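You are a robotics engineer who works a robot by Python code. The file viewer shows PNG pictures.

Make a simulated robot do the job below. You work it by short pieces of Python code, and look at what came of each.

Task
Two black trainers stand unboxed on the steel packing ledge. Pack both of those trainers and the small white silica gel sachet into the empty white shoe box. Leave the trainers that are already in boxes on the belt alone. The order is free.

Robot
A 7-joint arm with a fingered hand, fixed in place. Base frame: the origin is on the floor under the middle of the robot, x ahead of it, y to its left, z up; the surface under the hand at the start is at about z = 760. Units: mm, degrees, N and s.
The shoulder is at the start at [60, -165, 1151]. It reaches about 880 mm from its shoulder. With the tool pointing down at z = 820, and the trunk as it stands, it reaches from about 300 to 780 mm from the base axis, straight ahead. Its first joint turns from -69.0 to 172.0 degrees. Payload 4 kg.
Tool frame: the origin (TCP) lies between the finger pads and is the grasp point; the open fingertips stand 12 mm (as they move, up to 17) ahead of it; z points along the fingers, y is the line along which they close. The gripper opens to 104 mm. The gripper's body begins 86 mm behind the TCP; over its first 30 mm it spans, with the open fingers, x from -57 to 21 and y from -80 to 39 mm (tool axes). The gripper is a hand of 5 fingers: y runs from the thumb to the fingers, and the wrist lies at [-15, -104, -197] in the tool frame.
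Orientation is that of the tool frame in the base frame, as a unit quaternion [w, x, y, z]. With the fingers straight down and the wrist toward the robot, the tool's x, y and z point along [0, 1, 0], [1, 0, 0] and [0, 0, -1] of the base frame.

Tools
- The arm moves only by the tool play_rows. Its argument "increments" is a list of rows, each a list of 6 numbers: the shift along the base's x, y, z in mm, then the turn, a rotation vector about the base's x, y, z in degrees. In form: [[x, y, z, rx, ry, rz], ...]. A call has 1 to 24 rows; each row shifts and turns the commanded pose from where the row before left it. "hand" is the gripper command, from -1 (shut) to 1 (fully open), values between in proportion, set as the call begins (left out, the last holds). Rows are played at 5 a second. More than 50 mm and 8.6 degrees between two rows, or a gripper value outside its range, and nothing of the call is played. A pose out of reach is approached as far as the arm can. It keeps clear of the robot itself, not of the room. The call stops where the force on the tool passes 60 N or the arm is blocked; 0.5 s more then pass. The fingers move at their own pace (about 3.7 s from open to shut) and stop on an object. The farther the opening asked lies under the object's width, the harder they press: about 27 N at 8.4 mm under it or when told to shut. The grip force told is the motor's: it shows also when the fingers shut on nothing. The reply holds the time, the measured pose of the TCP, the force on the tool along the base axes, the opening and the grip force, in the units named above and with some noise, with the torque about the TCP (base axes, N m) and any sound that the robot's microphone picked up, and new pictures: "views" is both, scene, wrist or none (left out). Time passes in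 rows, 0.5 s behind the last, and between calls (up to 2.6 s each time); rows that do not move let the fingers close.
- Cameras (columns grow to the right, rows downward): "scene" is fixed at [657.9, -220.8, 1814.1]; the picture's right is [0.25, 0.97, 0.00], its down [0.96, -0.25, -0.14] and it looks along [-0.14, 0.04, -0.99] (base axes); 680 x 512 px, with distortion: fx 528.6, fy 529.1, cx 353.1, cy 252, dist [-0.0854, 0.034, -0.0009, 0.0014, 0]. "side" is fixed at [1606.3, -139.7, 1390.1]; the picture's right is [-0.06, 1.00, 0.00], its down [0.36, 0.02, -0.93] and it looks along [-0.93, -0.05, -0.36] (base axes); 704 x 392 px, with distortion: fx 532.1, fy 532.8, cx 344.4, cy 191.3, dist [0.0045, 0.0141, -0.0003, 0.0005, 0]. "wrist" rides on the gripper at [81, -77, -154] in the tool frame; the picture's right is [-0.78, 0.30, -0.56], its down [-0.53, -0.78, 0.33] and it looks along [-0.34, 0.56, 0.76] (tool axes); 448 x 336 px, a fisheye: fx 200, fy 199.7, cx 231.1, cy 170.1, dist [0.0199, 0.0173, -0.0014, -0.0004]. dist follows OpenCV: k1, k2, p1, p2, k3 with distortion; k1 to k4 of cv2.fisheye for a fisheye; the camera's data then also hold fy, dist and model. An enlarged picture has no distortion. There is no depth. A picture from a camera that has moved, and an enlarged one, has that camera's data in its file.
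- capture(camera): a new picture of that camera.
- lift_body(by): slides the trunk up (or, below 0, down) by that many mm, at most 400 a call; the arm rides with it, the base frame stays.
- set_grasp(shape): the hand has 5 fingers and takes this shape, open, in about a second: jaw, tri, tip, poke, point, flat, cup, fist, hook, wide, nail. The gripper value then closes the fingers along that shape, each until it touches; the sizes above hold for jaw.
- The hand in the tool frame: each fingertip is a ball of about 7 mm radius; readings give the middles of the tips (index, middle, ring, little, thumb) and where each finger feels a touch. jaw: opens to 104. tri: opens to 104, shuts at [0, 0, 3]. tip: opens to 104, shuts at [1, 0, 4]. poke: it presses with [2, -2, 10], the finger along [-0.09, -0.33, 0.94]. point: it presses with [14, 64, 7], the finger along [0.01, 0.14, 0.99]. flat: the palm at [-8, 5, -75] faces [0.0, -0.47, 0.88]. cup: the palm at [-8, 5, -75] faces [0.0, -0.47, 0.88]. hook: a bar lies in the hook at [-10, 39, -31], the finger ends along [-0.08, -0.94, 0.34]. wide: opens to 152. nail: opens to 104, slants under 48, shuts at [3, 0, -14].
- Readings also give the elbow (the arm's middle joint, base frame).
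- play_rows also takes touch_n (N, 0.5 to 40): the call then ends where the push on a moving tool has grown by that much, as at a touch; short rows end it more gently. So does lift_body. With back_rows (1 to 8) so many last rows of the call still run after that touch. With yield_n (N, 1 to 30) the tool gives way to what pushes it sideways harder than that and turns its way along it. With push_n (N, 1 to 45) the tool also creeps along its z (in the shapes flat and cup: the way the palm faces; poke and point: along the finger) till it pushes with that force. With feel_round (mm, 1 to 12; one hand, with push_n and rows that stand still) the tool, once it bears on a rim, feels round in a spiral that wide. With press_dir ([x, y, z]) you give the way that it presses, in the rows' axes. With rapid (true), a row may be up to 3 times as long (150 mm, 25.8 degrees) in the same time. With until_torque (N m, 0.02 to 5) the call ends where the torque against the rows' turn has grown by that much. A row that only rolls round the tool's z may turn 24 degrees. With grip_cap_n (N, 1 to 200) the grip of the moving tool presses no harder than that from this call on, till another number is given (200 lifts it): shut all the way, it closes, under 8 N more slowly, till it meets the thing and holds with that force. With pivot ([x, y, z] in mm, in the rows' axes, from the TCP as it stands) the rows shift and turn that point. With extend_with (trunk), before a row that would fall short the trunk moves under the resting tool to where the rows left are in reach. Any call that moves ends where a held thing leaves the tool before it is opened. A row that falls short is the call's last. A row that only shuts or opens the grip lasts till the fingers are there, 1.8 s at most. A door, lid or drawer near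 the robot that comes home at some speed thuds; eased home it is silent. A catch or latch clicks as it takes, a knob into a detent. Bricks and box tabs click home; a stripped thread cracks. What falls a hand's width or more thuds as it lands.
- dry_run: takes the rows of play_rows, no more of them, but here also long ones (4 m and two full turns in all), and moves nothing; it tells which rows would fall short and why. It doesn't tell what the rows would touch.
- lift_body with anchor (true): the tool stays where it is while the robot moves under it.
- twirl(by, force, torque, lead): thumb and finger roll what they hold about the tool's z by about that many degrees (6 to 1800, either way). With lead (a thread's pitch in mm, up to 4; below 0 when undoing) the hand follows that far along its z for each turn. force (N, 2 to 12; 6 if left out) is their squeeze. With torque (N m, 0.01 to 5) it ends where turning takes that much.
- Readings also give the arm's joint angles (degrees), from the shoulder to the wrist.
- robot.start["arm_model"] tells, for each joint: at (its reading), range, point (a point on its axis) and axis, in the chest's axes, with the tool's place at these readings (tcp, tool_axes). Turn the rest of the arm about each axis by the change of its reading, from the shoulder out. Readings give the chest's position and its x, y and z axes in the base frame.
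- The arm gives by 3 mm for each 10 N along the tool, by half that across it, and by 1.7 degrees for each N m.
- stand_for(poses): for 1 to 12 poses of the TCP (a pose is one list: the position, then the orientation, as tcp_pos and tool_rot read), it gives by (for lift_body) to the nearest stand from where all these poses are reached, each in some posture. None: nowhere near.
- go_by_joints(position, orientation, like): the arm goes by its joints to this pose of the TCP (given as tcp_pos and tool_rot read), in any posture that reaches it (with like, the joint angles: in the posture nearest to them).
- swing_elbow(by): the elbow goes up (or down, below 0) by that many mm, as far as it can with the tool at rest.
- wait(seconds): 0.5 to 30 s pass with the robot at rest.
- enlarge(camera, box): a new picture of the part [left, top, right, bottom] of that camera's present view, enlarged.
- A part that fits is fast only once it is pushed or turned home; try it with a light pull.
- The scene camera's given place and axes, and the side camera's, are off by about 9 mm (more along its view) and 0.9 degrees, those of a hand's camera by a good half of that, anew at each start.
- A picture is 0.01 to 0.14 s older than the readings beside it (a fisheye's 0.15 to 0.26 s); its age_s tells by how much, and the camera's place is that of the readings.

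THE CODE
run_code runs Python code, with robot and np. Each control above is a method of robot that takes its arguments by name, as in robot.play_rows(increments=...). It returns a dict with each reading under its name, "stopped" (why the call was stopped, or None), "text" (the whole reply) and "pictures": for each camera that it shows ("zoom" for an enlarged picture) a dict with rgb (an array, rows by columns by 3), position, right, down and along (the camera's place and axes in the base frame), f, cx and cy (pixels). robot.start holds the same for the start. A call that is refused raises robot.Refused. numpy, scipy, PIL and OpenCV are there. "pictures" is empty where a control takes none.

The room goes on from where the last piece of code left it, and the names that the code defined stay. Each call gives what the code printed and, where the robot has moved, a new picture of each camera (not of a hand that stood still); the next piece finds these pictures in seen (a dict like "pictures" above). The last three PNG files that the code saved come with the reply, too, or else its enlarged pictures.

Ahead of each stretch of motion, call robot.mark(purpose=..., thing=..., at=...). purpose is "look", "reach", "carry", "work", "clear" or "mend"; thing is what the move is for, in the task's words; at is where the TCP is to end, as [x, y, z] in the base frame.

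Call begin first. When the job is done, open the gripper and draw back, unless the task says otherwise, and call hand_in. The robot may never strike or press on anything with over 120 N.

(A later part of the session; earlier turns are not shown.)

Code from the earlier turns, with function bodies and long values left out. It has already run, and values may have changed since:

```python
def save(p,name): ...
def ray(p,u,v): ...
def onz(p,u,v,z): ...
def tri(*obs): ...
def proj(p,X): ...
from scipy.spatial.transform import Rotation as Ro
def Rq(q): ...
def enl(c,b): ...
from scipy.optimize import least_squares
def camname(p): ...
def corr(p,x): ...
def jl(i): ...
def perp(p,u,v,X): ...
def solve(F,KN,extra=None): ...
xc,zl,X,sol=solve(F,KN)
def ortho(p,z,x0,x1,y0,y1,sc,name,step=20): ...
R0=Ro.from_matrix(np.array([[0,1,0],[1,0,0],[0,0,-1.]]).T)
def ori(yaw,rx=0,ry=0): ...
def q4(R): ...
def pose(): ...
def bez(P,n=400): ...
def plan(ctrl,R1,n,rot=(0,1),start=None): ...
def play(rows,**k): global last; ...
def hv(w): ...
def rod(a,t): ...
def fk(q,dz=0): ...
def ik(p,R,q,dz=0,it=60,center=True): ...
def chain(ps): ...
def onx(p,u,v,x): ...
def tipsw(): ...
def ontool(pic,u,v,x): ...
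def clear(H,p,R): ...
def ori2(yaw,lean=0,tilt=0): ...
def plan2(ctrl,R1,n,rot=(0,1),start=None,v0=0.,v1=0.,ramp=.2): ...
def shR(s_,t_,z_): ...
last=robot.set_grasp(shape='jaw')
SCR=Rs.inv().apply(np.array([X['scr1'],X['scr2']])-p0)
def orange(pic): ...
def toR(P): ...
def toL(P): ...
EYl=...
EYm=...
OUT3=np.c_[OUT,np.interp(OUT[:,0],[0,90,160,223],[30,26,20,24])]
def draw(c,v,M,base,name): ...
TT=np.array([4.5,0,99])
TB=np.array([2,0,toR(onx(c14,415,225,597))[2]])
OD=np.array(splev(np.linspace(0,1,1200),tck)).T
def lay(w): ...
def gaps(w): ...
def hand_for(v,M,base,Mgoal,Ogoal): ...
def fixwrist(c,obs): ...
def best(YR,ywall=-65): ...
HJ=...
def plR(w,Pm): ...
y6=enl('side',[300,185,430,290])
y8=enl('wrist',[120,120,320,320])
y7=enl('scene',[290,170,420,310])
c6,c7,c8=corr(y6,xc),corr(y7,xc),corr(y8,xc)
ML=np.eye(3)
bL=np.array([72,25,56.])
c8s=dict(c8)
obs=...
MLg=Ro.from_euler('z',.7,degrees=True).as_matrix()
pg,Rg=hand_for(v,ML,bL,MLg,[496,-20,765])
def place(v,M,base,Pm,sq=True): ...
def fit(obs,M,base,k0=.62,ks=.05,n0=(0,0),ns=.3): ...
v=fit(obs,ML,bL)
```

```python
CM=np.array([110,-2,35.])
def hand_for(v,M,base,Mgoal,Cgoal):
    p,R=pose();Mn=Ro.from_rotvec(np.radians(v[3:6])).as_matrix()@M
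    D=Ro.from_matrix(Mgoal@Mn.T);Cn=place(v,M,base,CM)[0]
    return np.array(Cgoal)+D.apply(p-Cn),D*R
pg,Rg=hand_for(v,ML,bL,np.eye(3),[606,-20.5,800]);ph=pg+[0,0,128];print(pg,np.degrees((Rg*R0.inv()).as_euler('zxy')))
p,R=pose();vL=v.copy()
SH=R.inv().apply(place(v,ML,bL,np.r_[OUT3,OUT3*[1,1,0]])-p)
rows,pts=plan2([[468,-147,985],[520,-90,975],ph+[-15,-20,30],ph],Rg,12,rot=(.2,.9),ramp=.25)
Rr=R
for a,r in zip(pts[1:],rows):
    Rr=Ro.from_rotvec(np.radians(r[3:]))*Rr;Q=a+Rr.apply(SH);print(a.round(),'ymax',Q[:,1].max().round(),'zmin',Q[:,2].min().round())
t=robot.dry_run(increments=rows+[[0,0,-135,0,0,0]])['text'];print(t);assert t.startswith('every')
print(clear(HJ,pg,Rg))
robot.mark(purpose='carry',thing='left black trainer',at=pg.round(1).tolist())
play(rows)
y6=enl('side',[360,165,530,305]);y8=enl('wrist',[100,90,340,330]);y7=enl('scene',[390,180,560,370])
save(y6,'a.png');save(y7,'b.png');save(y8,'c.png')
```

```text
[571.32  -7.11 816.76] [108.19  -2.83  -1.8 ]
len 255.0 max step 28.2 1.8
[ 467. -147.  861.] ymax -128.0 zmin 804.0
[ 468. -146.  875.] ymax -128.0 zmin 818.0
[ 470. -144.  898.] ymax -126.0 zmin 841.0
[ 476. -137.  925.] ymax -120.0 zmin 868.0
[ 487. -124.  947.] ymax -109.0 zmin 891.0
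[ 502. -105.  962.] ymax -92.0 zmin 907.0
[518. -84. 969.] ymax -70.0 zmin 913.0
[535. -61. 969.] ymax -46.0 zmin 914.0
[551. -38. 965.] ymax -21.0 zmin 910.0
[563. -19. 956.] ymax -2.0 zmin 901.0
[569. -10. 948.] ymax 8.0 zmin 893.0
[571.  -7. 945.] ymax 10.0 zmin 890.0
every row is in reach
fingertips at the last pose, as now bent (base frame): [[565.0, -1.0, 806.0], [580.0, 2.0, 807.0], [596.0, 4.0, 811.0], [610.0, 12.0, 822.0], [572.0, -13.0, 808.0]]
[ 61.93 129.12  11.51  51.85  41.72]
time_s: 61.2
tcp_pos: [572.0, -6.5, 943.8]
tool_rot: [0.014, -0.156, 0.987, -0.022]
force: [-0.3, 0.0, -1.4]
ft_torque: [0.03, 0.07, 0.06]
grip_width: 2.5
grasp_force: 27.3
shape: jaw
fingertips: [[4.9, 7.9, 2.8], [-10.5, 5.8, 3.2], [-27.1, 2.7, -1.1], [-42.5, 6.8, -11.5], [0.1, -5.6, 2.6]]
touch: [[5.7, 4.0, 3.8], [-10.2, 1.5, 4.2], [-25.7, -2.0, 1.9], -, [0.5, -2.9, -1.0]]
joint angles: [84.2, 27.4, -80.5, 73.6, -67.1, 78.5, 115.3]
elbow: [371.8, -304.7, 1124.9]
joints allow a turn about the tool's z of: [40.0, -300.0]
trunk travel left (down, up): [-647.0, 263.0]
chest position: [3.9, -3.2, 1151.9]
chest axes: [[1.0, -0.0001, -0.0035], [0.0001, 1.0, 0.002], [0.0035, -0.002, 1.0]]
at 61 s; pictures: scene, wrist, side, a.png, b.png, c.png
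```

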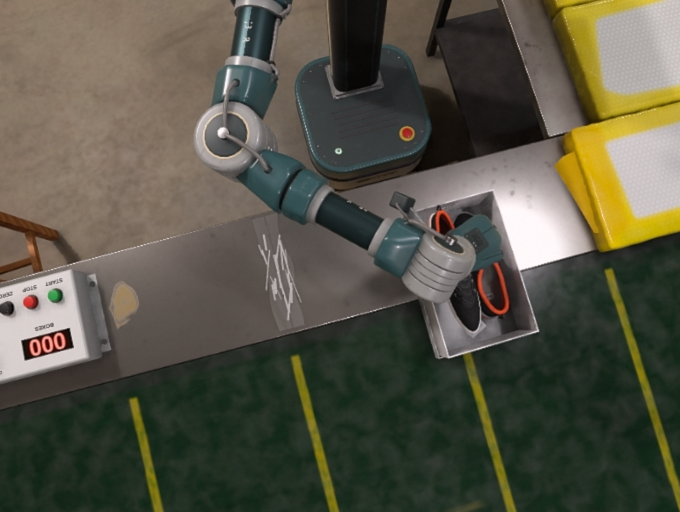

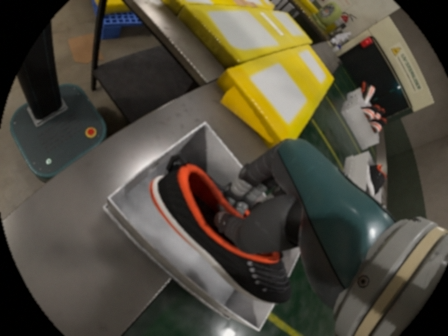

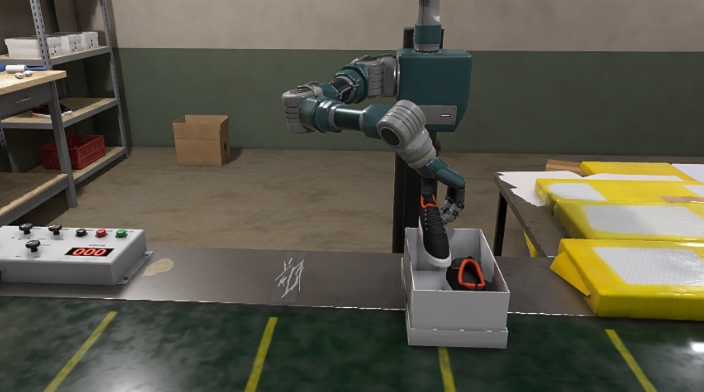

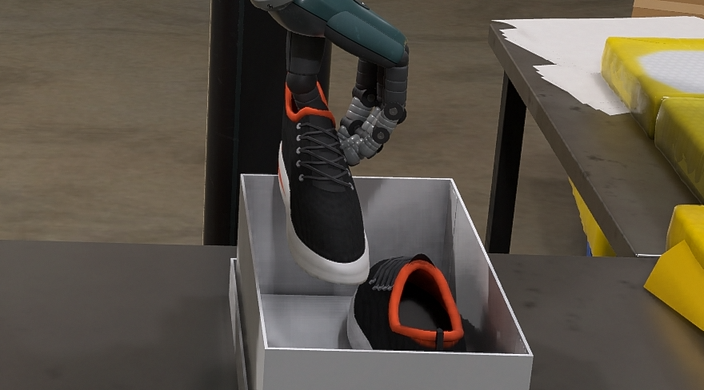

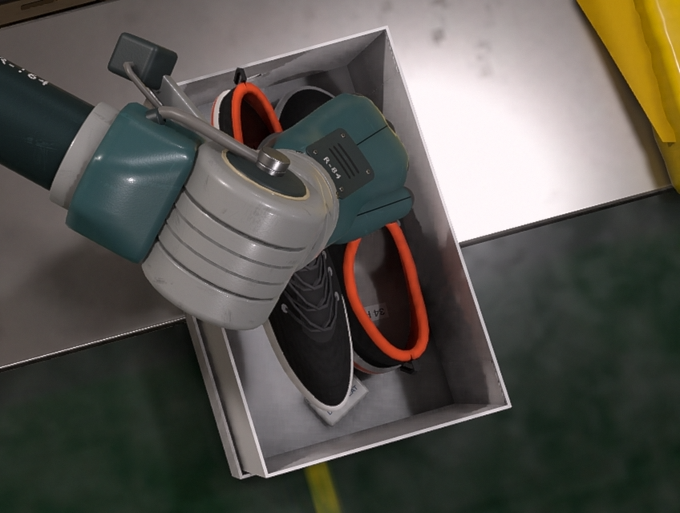

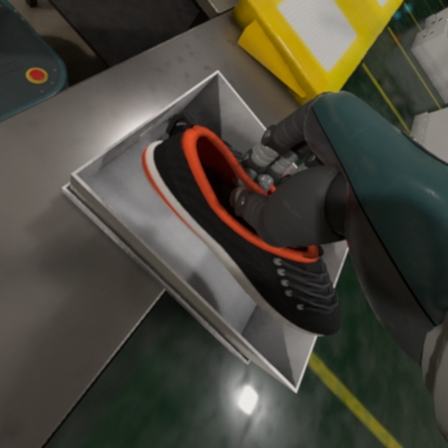

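```python
c6,c7,c8=corr(y6,xc),corr(y7,xc),corr(y8,xc)
BC={'fy+':[747.9,106,873.5],'fy-':[750,-65.3,873.5],'ny+':[477.7,103.5,873.5],'ny-':[479.8,-67.6,873.5]}
c8=fixwrist(c8,[(71,175,BC['ny-']),(218,71,BC['ny+']),(297,392,BC['fy-'])])
obs=[(c6,*uv,e,.8) for uv,e in zip([(298,126),(298,138),(298,151),(298,163),(300,178)],EYm)]+[(c7,337,297,EYl[4],.8),(c7,330,271,EYl[3],.8),(c7,285,308,EYm[4],.8),(c7,240,68,TT,1.2),(c8,183,117,TT,3),(c8,168,136,TB,3)]+[(c8,*uv,e,2) for uv,e in zip([(277,262),(281,272),(285,283),(289,293),(300,307)],EYm)]+[(c7,*uv,OD,1) for uv in [(334,411),(353,370),(283,362),(213,115)]]
v=fit(obs,ML,bL,k0=vL[6],ks=.02,n0=vL[7:],ns=.03)
draw(c6,v,ML,bL,'a.png');draw(c7,v,ML,bL,'b.png');draw(c8,v,ML,bL,'c.png')
Y=place(v,ML,bL,OD);print(Y.min(0),Y.max(0),place(v,ML,bL,CM))
pg,Rg=hand_for(v,ML,bL,np.eye(3),[606,-20.5,800]);print(pg,np.degrees((Rg*R0.inv()).as_euler('zxy')))
p,R=pose();sw=p+R.apply(SCR);print(onz(c7,369,172,sw[0,2])-sw[0],onz(c7,345,138,sw[1,2])-sw[1])
print(clear(HJ,pg,Rg),clear(HJ,pg,R))
```

```text
wrist [-6.25  3.82 -1.21  0.23  0.42 -0.03] 2.3330061050719535
fit [-2.09  0.89 -0.59  0.14  0.02  0.5   0.63 -0.12  0.26] 6.87015742328311
[497.09 -43.71 908.41] [718.49  10.86 921.09] [[606.52 -19.61 925.48]]
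[571.59  -7.05 818.27] [107.51  -2.39  -1.98]
[-3.3   4.62  0.  ] [-1.54  5.03  0.  ]
[ 62.83 129.83  11.08  52.23  43.3 ] [ 62.68 129.81  11.05  52.19  43.34]
at 61 s; pictures: a.png, b.png, c.png
```

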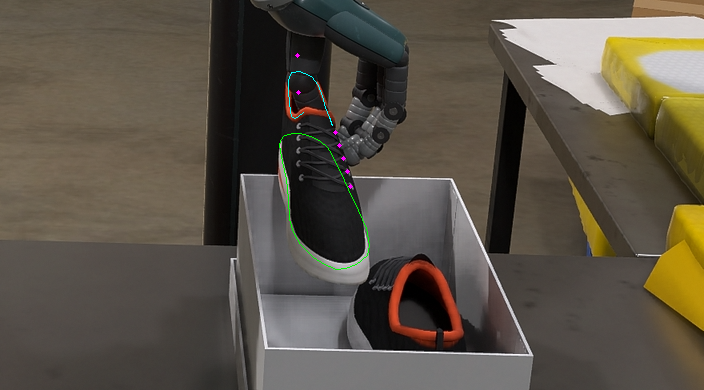

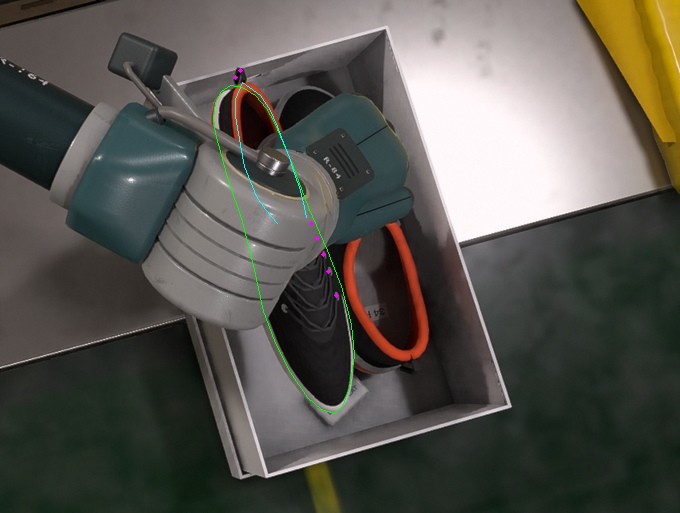

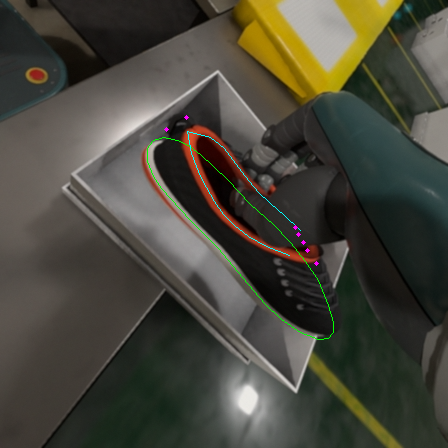

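```python
robot.mark(purpose='carry',thing='left black trainer',at=[570,-7,821])
rows,pts=plan2([[570,-7,834]],Rg,7,ramp=.3)
play(rows)
assert np.linalg.norm(np.array(last['force'])-[0,0,-1.5])<3
p,R=pose()
play([[(570-p[0])/2,(-7-p[1])/2,-4,0,0,0]]*2+[[0,0,-2.5,0,0,0]]*5,touch_n=3)
y6=enl('side',[370,200,540,340]);y8=enl('wrist',[100,90,340,330]);y7=enl('scene',[390,180,560,370])
save(y6,'a.png');save(y7,'b.png');save(y8,'c.png')
```

```text
len 110.0 max step 22.4 0.1
time_s: 63.0
tcp_pos: [569.2, -7.2, 835.1]
tool_rot: [0.015, -0.152, 0.988, -0.028]
force: [-0.1, 0.5, -1.0]
ft_torque: [0.04, 0.07, 0.04]
grip_width: 2.4
grasp_force: 26.8
shape: jaw
fingertips: [[4.9, 7.9, 2.8], [-10.5, 5.8, 3.2], [-27.3, 2.6, 0.3], [-42.5, 6.8, -11.5], [0.1, -5.6, 2.6]]
touch: [[4.9, 3.8, 3.2], [-9.9, 1.8, 3.9], [-25.2, -1.9, 1.7], -, [-1.1, -2.0, 0.8]]
joint angles: [75.0, 26.8, -83.8, 71.4, -71.7, 70.4, 109.8]
elbow: [360.8, -300.1, 1075.1]
joints allow a turn about the tool's z of: [40.0, -300.0]
trunk travel left (down, up): [-647.0, 263.0]
chest position: [3.8, -3.2, 1151.9]
chest axes: [[1.0, 0.0, -0.0034], [0.0, 1.0, 0.002], [0.0034, -0.002, 1.0]]
time_s: 64.7
tcp_pos: [570.1, -7.9, 823.2]
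tool_rot: [0.015, -0.153, 0.988, -0.029]
force: [0.6, 0.5, 0.0]
ft_torque: [0.03, 0.01, 0.02]
grip_width: 2.6
grasp_force: 27.1
shape: jaw
fingertips: [[4.9, 7.9, 2.8], [-10.5, 5.8, 3.2], [-28.0, 1.9, 0.0], [-42.5, 6.8, -11.5], [-0.2, -6.7, 2.0]]
touch: [[5.4, 3.6, 3.9], [-10.0, 2.0, 4.1], [-25.6, -2.1, 1.1], -, [-1.4, -2.6, -1.2]]
joint angles: [74.0, 26.0, -84.0, 70.0, -72.1, 69.7, 108.7]
elbow: [366.4, -294.7, 1066.2]
joints allow a turn about the tool's z of: [40.0, -300.0]
trunk travel left (down, up): [-646.0, 264.0]
chest position: [3.6, -3.1, 1151.9]
chest axes: [[1.0, 0.0, -0.0032], [0.0, 1.0, 0.0019], [0.0032, -0.0019, 1.0]]
stopped in row 6: the force on the tool changed by as much as was asked; the commanded pose now lies on the row's line, as far along as the tool got
at 65 s; pictures: scene, wrist, side, a.png, b.png, c.png
```

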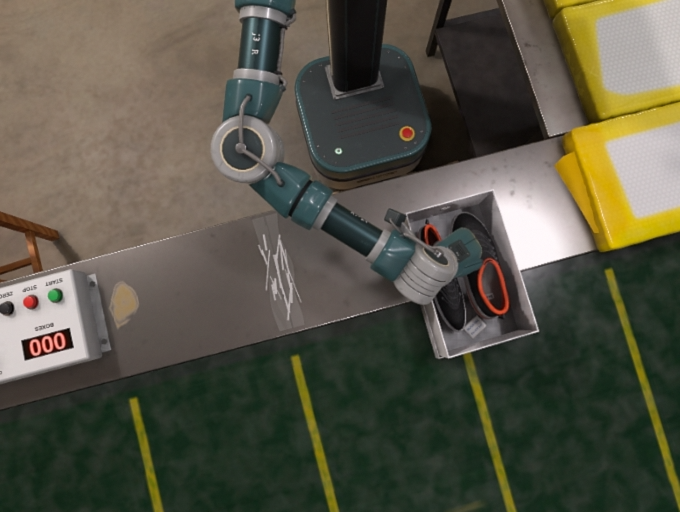

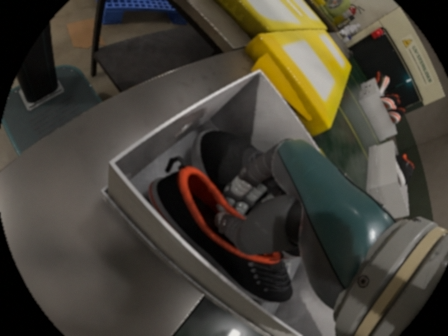

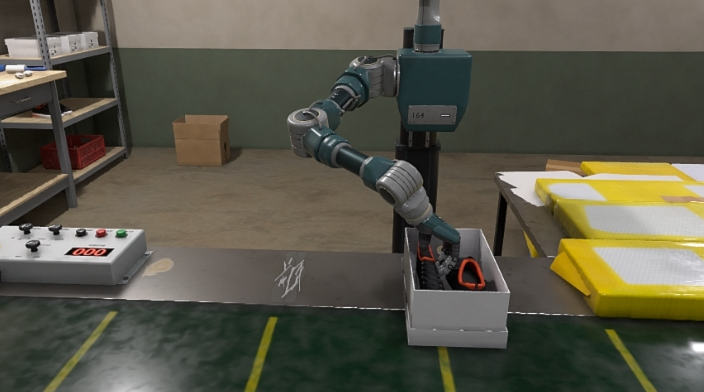

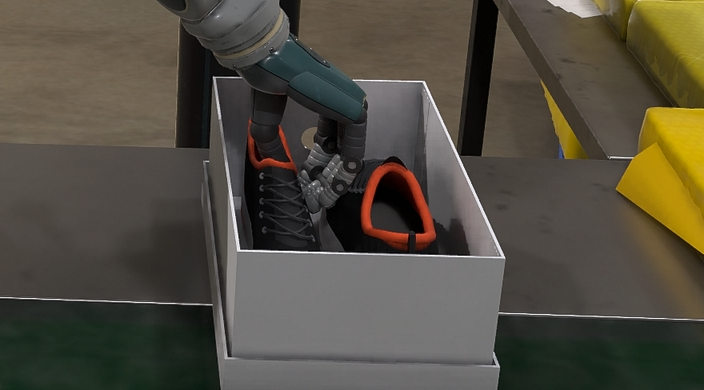

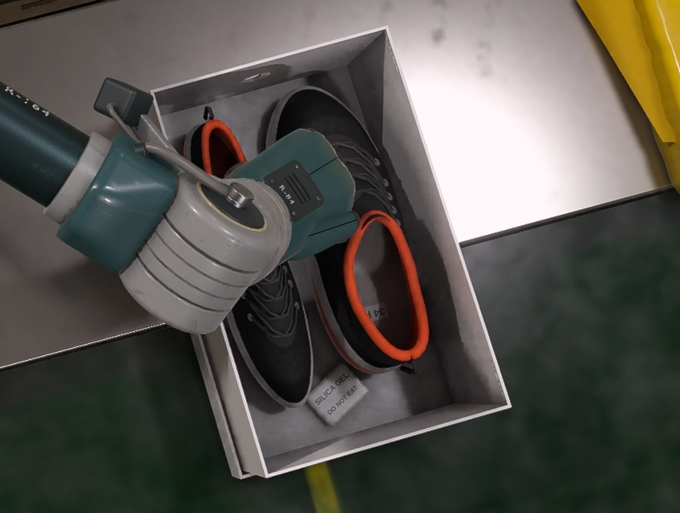

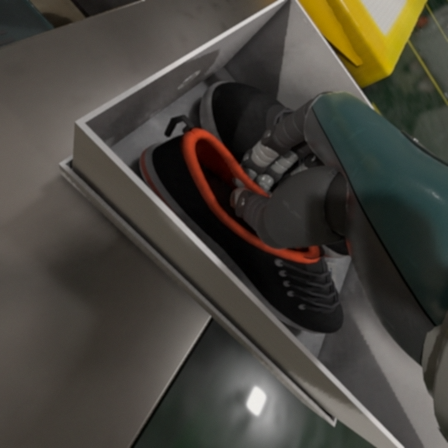

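```python
robot.mark(purpose='clear',thing='left black trainer',at=[500,-90,1040])
play([[0,1,0,0,0,-1],[0,3,0,0,0,-3],[0,3,1,0,0,-3],[0,1.5,1,0,0,-2]],hand=hv(16))
y6=enl('side',[370,200,540,340]);y8=enl('wrist',[100,90,340,330]);y7=enl('scene',[390,180,560,370])
save(y6,'a.png');save(y7,'b.png');save(y8,'c.png')
```

```text
time_s: 65.9
tcp_pos: [571.7, -0.4, 825.2]
tool_rot: [0.012, -0.076, 0.997, -0.026]
force: [0.4, -1.7, 2.4]
ft_torque: [0.11, 0.02, 0.01]
grip_width: 16.5
grasp_force: 0.1
shape: jaw
fingertips: [[5.9, 15.0, 4.7], [-10.7, 13.8, 2.7], [-27.4, 15.3, -1.0], [-42.3, 17.3, -12.7], [-0.4, -15.9, 2.9]]
touch: [[7.1, 9.0, 6.1], [-11.2, 38.1, -7.4], [-29.7, 34.5, -7.4], -, -]
joint angles: [74.1, 27.6, -84.6, 73.9, -74.4, 64.2, 119.1]
elbow: [357.5, -304.6, 1068.6]
joints allow a turn about the tool's z of: [30.0, -310.0]
trunk travel left (down, up): [-646.0, 264.0]
chest position: [3.4, -2.7, 1151.1]
chest axes: [[1.0, -0.0004, -0.003], [0.0004, 1.0, 0.0024], [0.003, -0.0024, 1.0]]
at 67 s; pictures: scene, wrist, side, a.png, b.png, c.png
```

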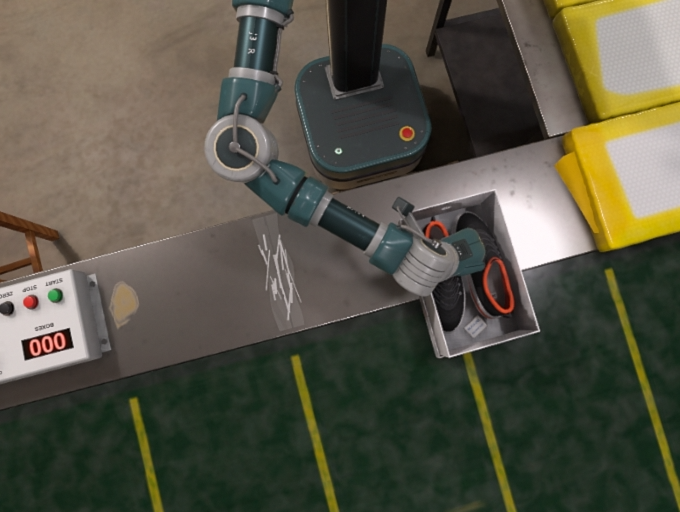

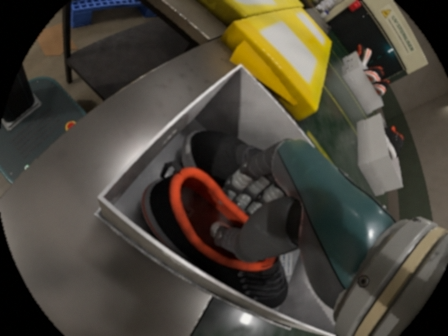

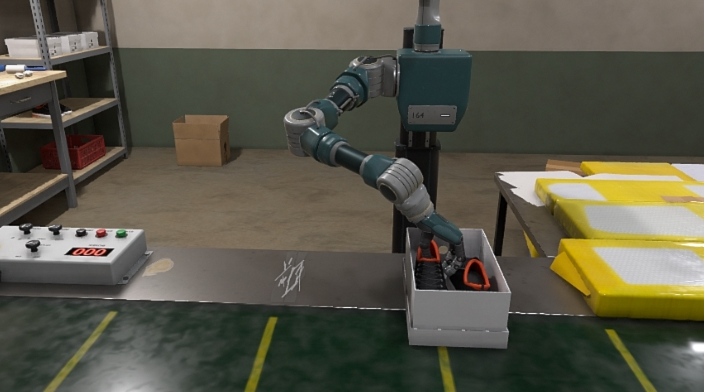

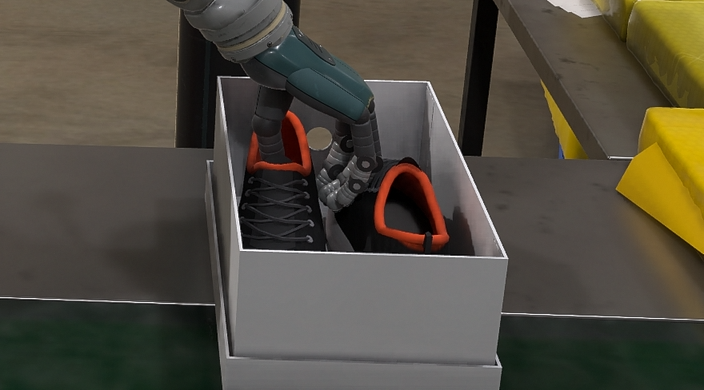

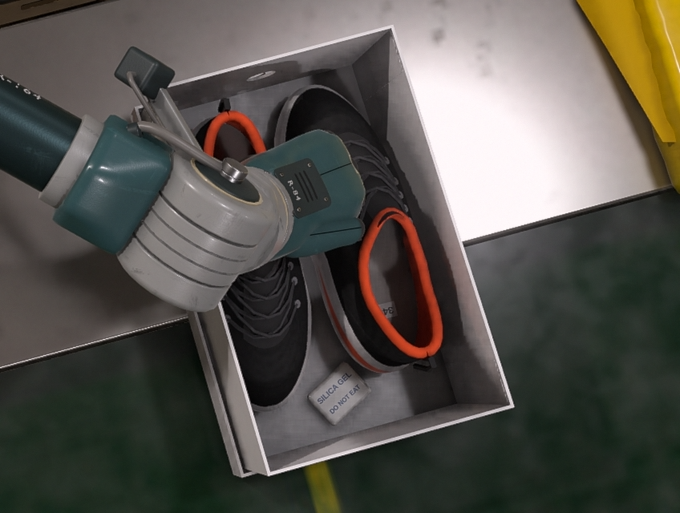

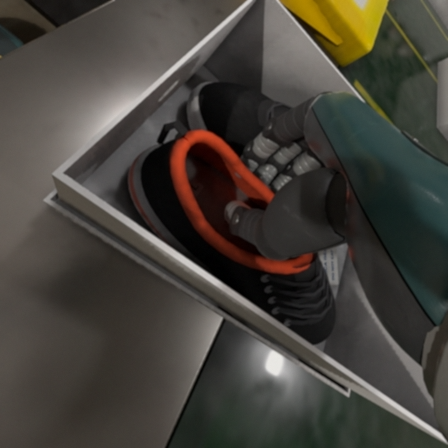

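```python
play([[0,-.5,4,0,0,0],[0,-1,7,0,0,0],[0,-1,9,0,0,0],[0,0,12,0,0,0],[0,0,16,0,0,0],[0,0,20,0,0,0],[0,0,14,0,0,0]])
y6=enl('side',[370,200,540,340]);y8=enl('wrist',[100,90,340,330]);y7=enl('scene',[390,180,560,370])
save(y6,'a.png');save(y7,'b.png');save(y8,'c.png')
```

```text
time_s: 68.6
tcp_pos: [570.6, -2.9, 905.8]
tool_rot: [0.01, -0.074, 0.997, -0.026]
force: [0.3, -0.7, -1.1]
ft_torque: [0.0, -0.04, 0.0]
grip_width: 16.4
grasp_force: 0.0
shape: jaw
fingertips: [[5.8, 14.5, 4.5], [-10.6, 14.6, 4.6], [-27.9, 16.8, 1.2], [-42.8, 18.0, -12.1], [-0.4, -15.9, 2.9]]
joint angles: [81.0, 29.4, -82.3, 77.8, -71.8, 69.9, 124.5]
elbow: [363.3, -316.8, 1104.2]
joints allow a turn about the tool's z of: [30.0, -300.0]
trunk travel left (down, up): [-646.0, 264.0]
chest position: [3.6, -2.2, 1151.1]
chest axes: [[1.0, 0.0, -0.0032], [0.0, 1.0, 0.002], [0.0032, -0.002, 1.0]]
at 69 s; pictures: scene, wrist, side, a.png, b.png, c.png
```

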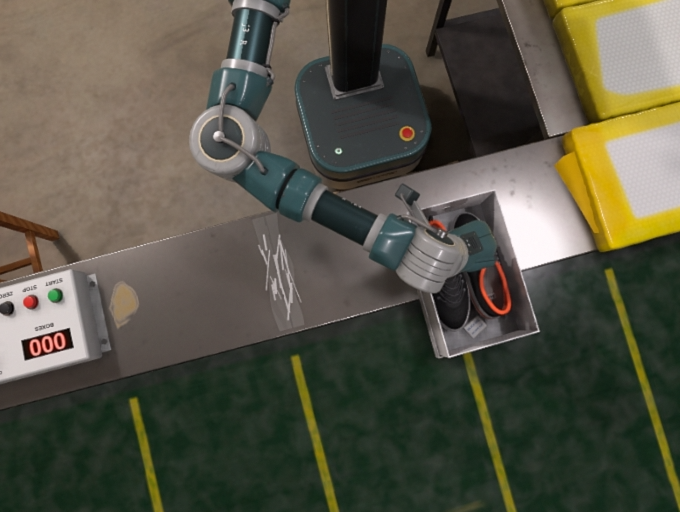

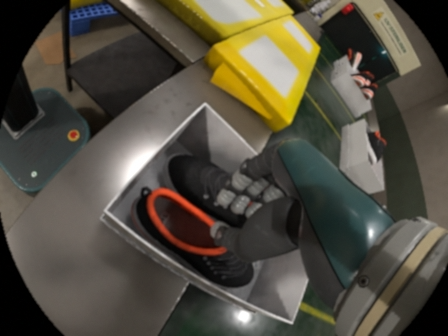

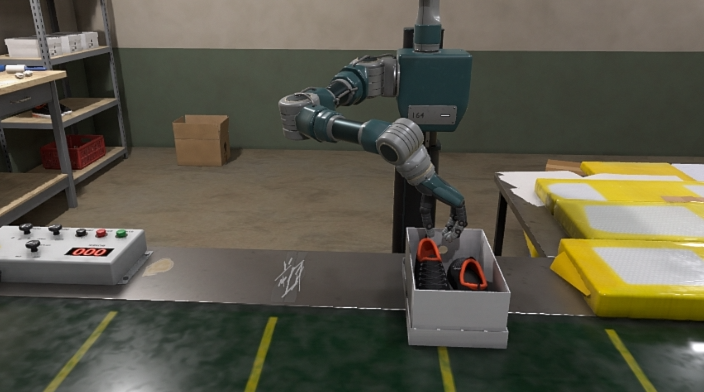

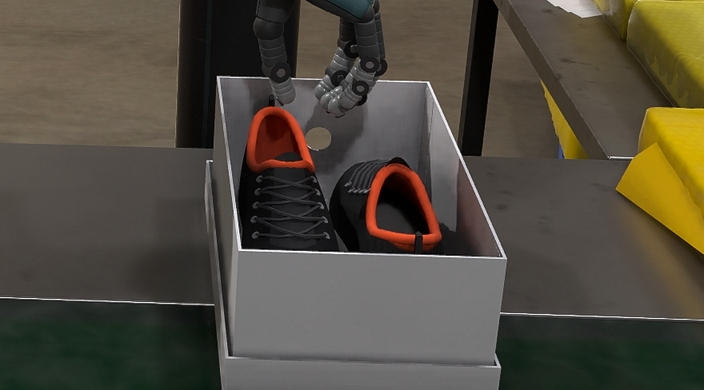

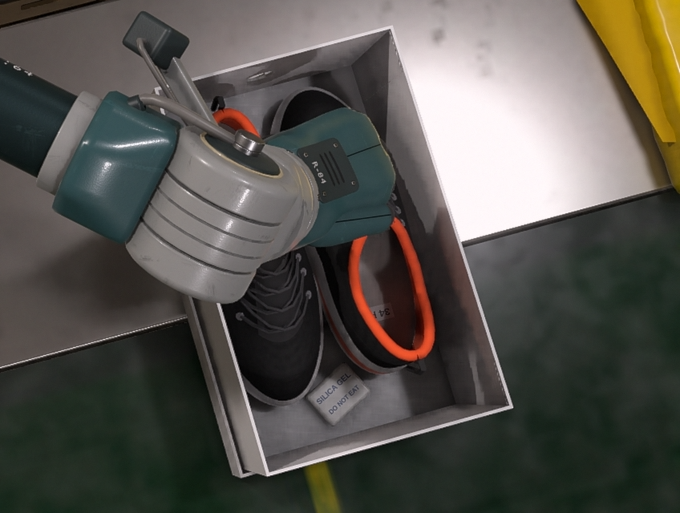

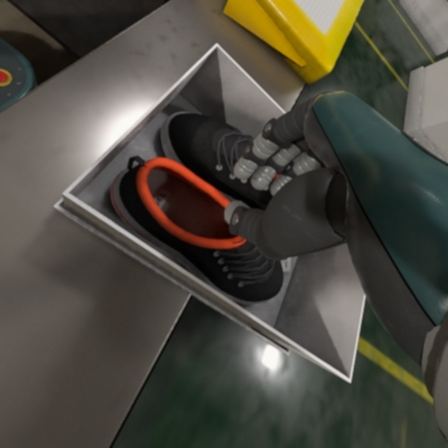

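```python
robot.mark(purpose='clear',thing='left black trainer',at=[490,-135,1020])
p,R=pose()
rows,pts=plan2([[565,-10,980],[490,-135,1020]],R,13,ramp=.3)
t=robot.dry_run(increments=rows)['text'];assert t.startswith('every'),t
play(rows,hand=1)
y6=enl('side',[370,200,540,355]);y7=enl('scene',[390,180,560,370])
save(y6,'a.png');save(y7,'b.png')
```

```text
len 203.0 max step 22.3 0.0
time_s: 71.6
tcp_pos: [488.6, -134.0, 1021.5]
tool_rot: [0.01, -0.075, 0.997, -0.026]
force: [-0.5, -0.1, -0.2]
ft_torque: [0.0, 0.05, -0.01]
grip_width: 103.9
grasp_force: 0.0
shape: jaw
fingertips: [[5.5, 58.3, 3.6], [-11.7, 59.5, 3.7], [-28.4, 60.5, -0.9], [-42.1, 55.9, -18.0], [0.1, -60.4, 2.2]]
joint angles: [88.4, 53.6, -75.1, 98.7, -62.7, 82.0, 127.5]
elbow: [278.6, -427.6, 1149.8]
joints allow a turn about the tool's z of: [40.0, -300.0]
trunk travel left (down, up): [-646.0, 264.0]
chest position: [3.5, -2.8, 1149.8]
chest axes: [[1.0, 0.0, -0.0026], [0.0, 1.0, 0.0029], [0.0026, -0.0029, 1.0]]
at 72 s; pictures: scene, wrist, side, a.png, b.png
```

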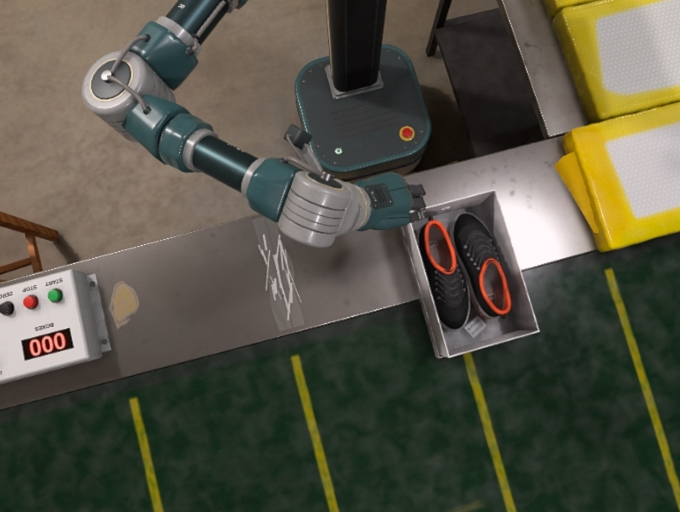

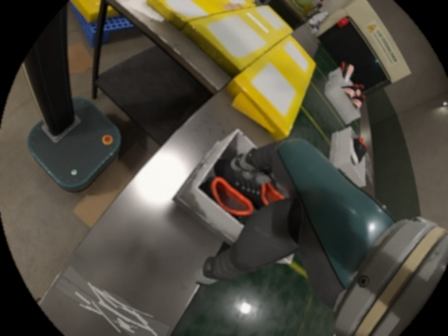

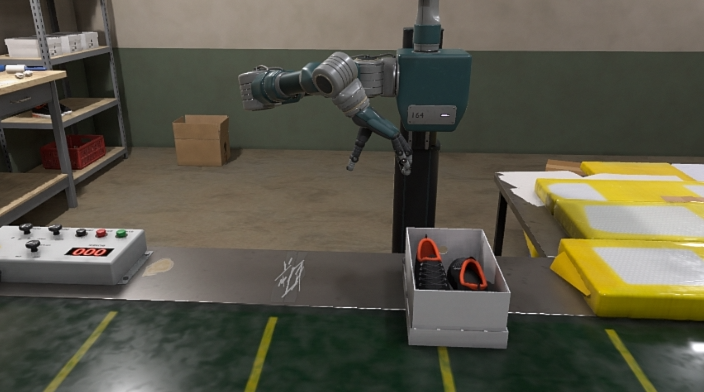

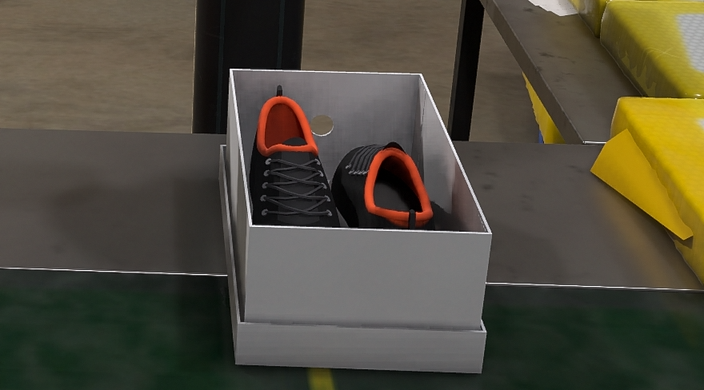

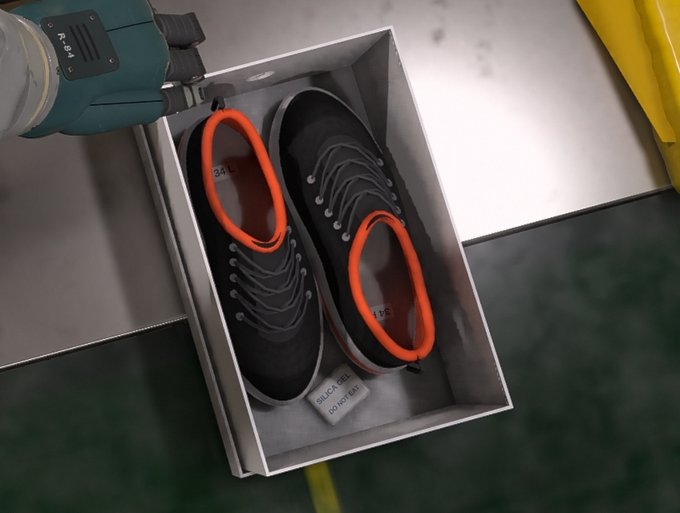

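```python
c6,c7=corr(y6,xc),corr(y7,xc)
print('L tab',tri((c6,279,87),(c7,217,98)),'R tab',tri((c6,412,211),(c7,420,361)))
print('L eyelets',tri((c6,264,212),(c7,240,317)),tri((c6,329,213),(c7,308,294)))
print('box',tri((c6,421,73),(c7,392,27)),tri((c6,490,233),(c7,512,407)),tri((c6,248,225),(c7,268,475)))
```

```text
L tab (array([494. , -22. , 864.1]), [0.8, 0.8]) R tab (array([704.2,  59.5, 863.4]), [0.3, 0.3])
L eyelets (array([643.4, -43.5, 823.4]), [0.4, 0.4]) (array([640.3,   8.5, 822.2]), [0.1, 0.1])
box (array([478.9, 106.6, 874.2]), [0.1, 0.1]) (array([748.7, 106.3, 873.4]), [0.2, 0.2]) (array([749. , -64.8, 874.6]), [1.0, 1.0])
at 72 s; pictures: none, as the robot has not moved
```

Request:
hand_in()

```text
Handed in.
```

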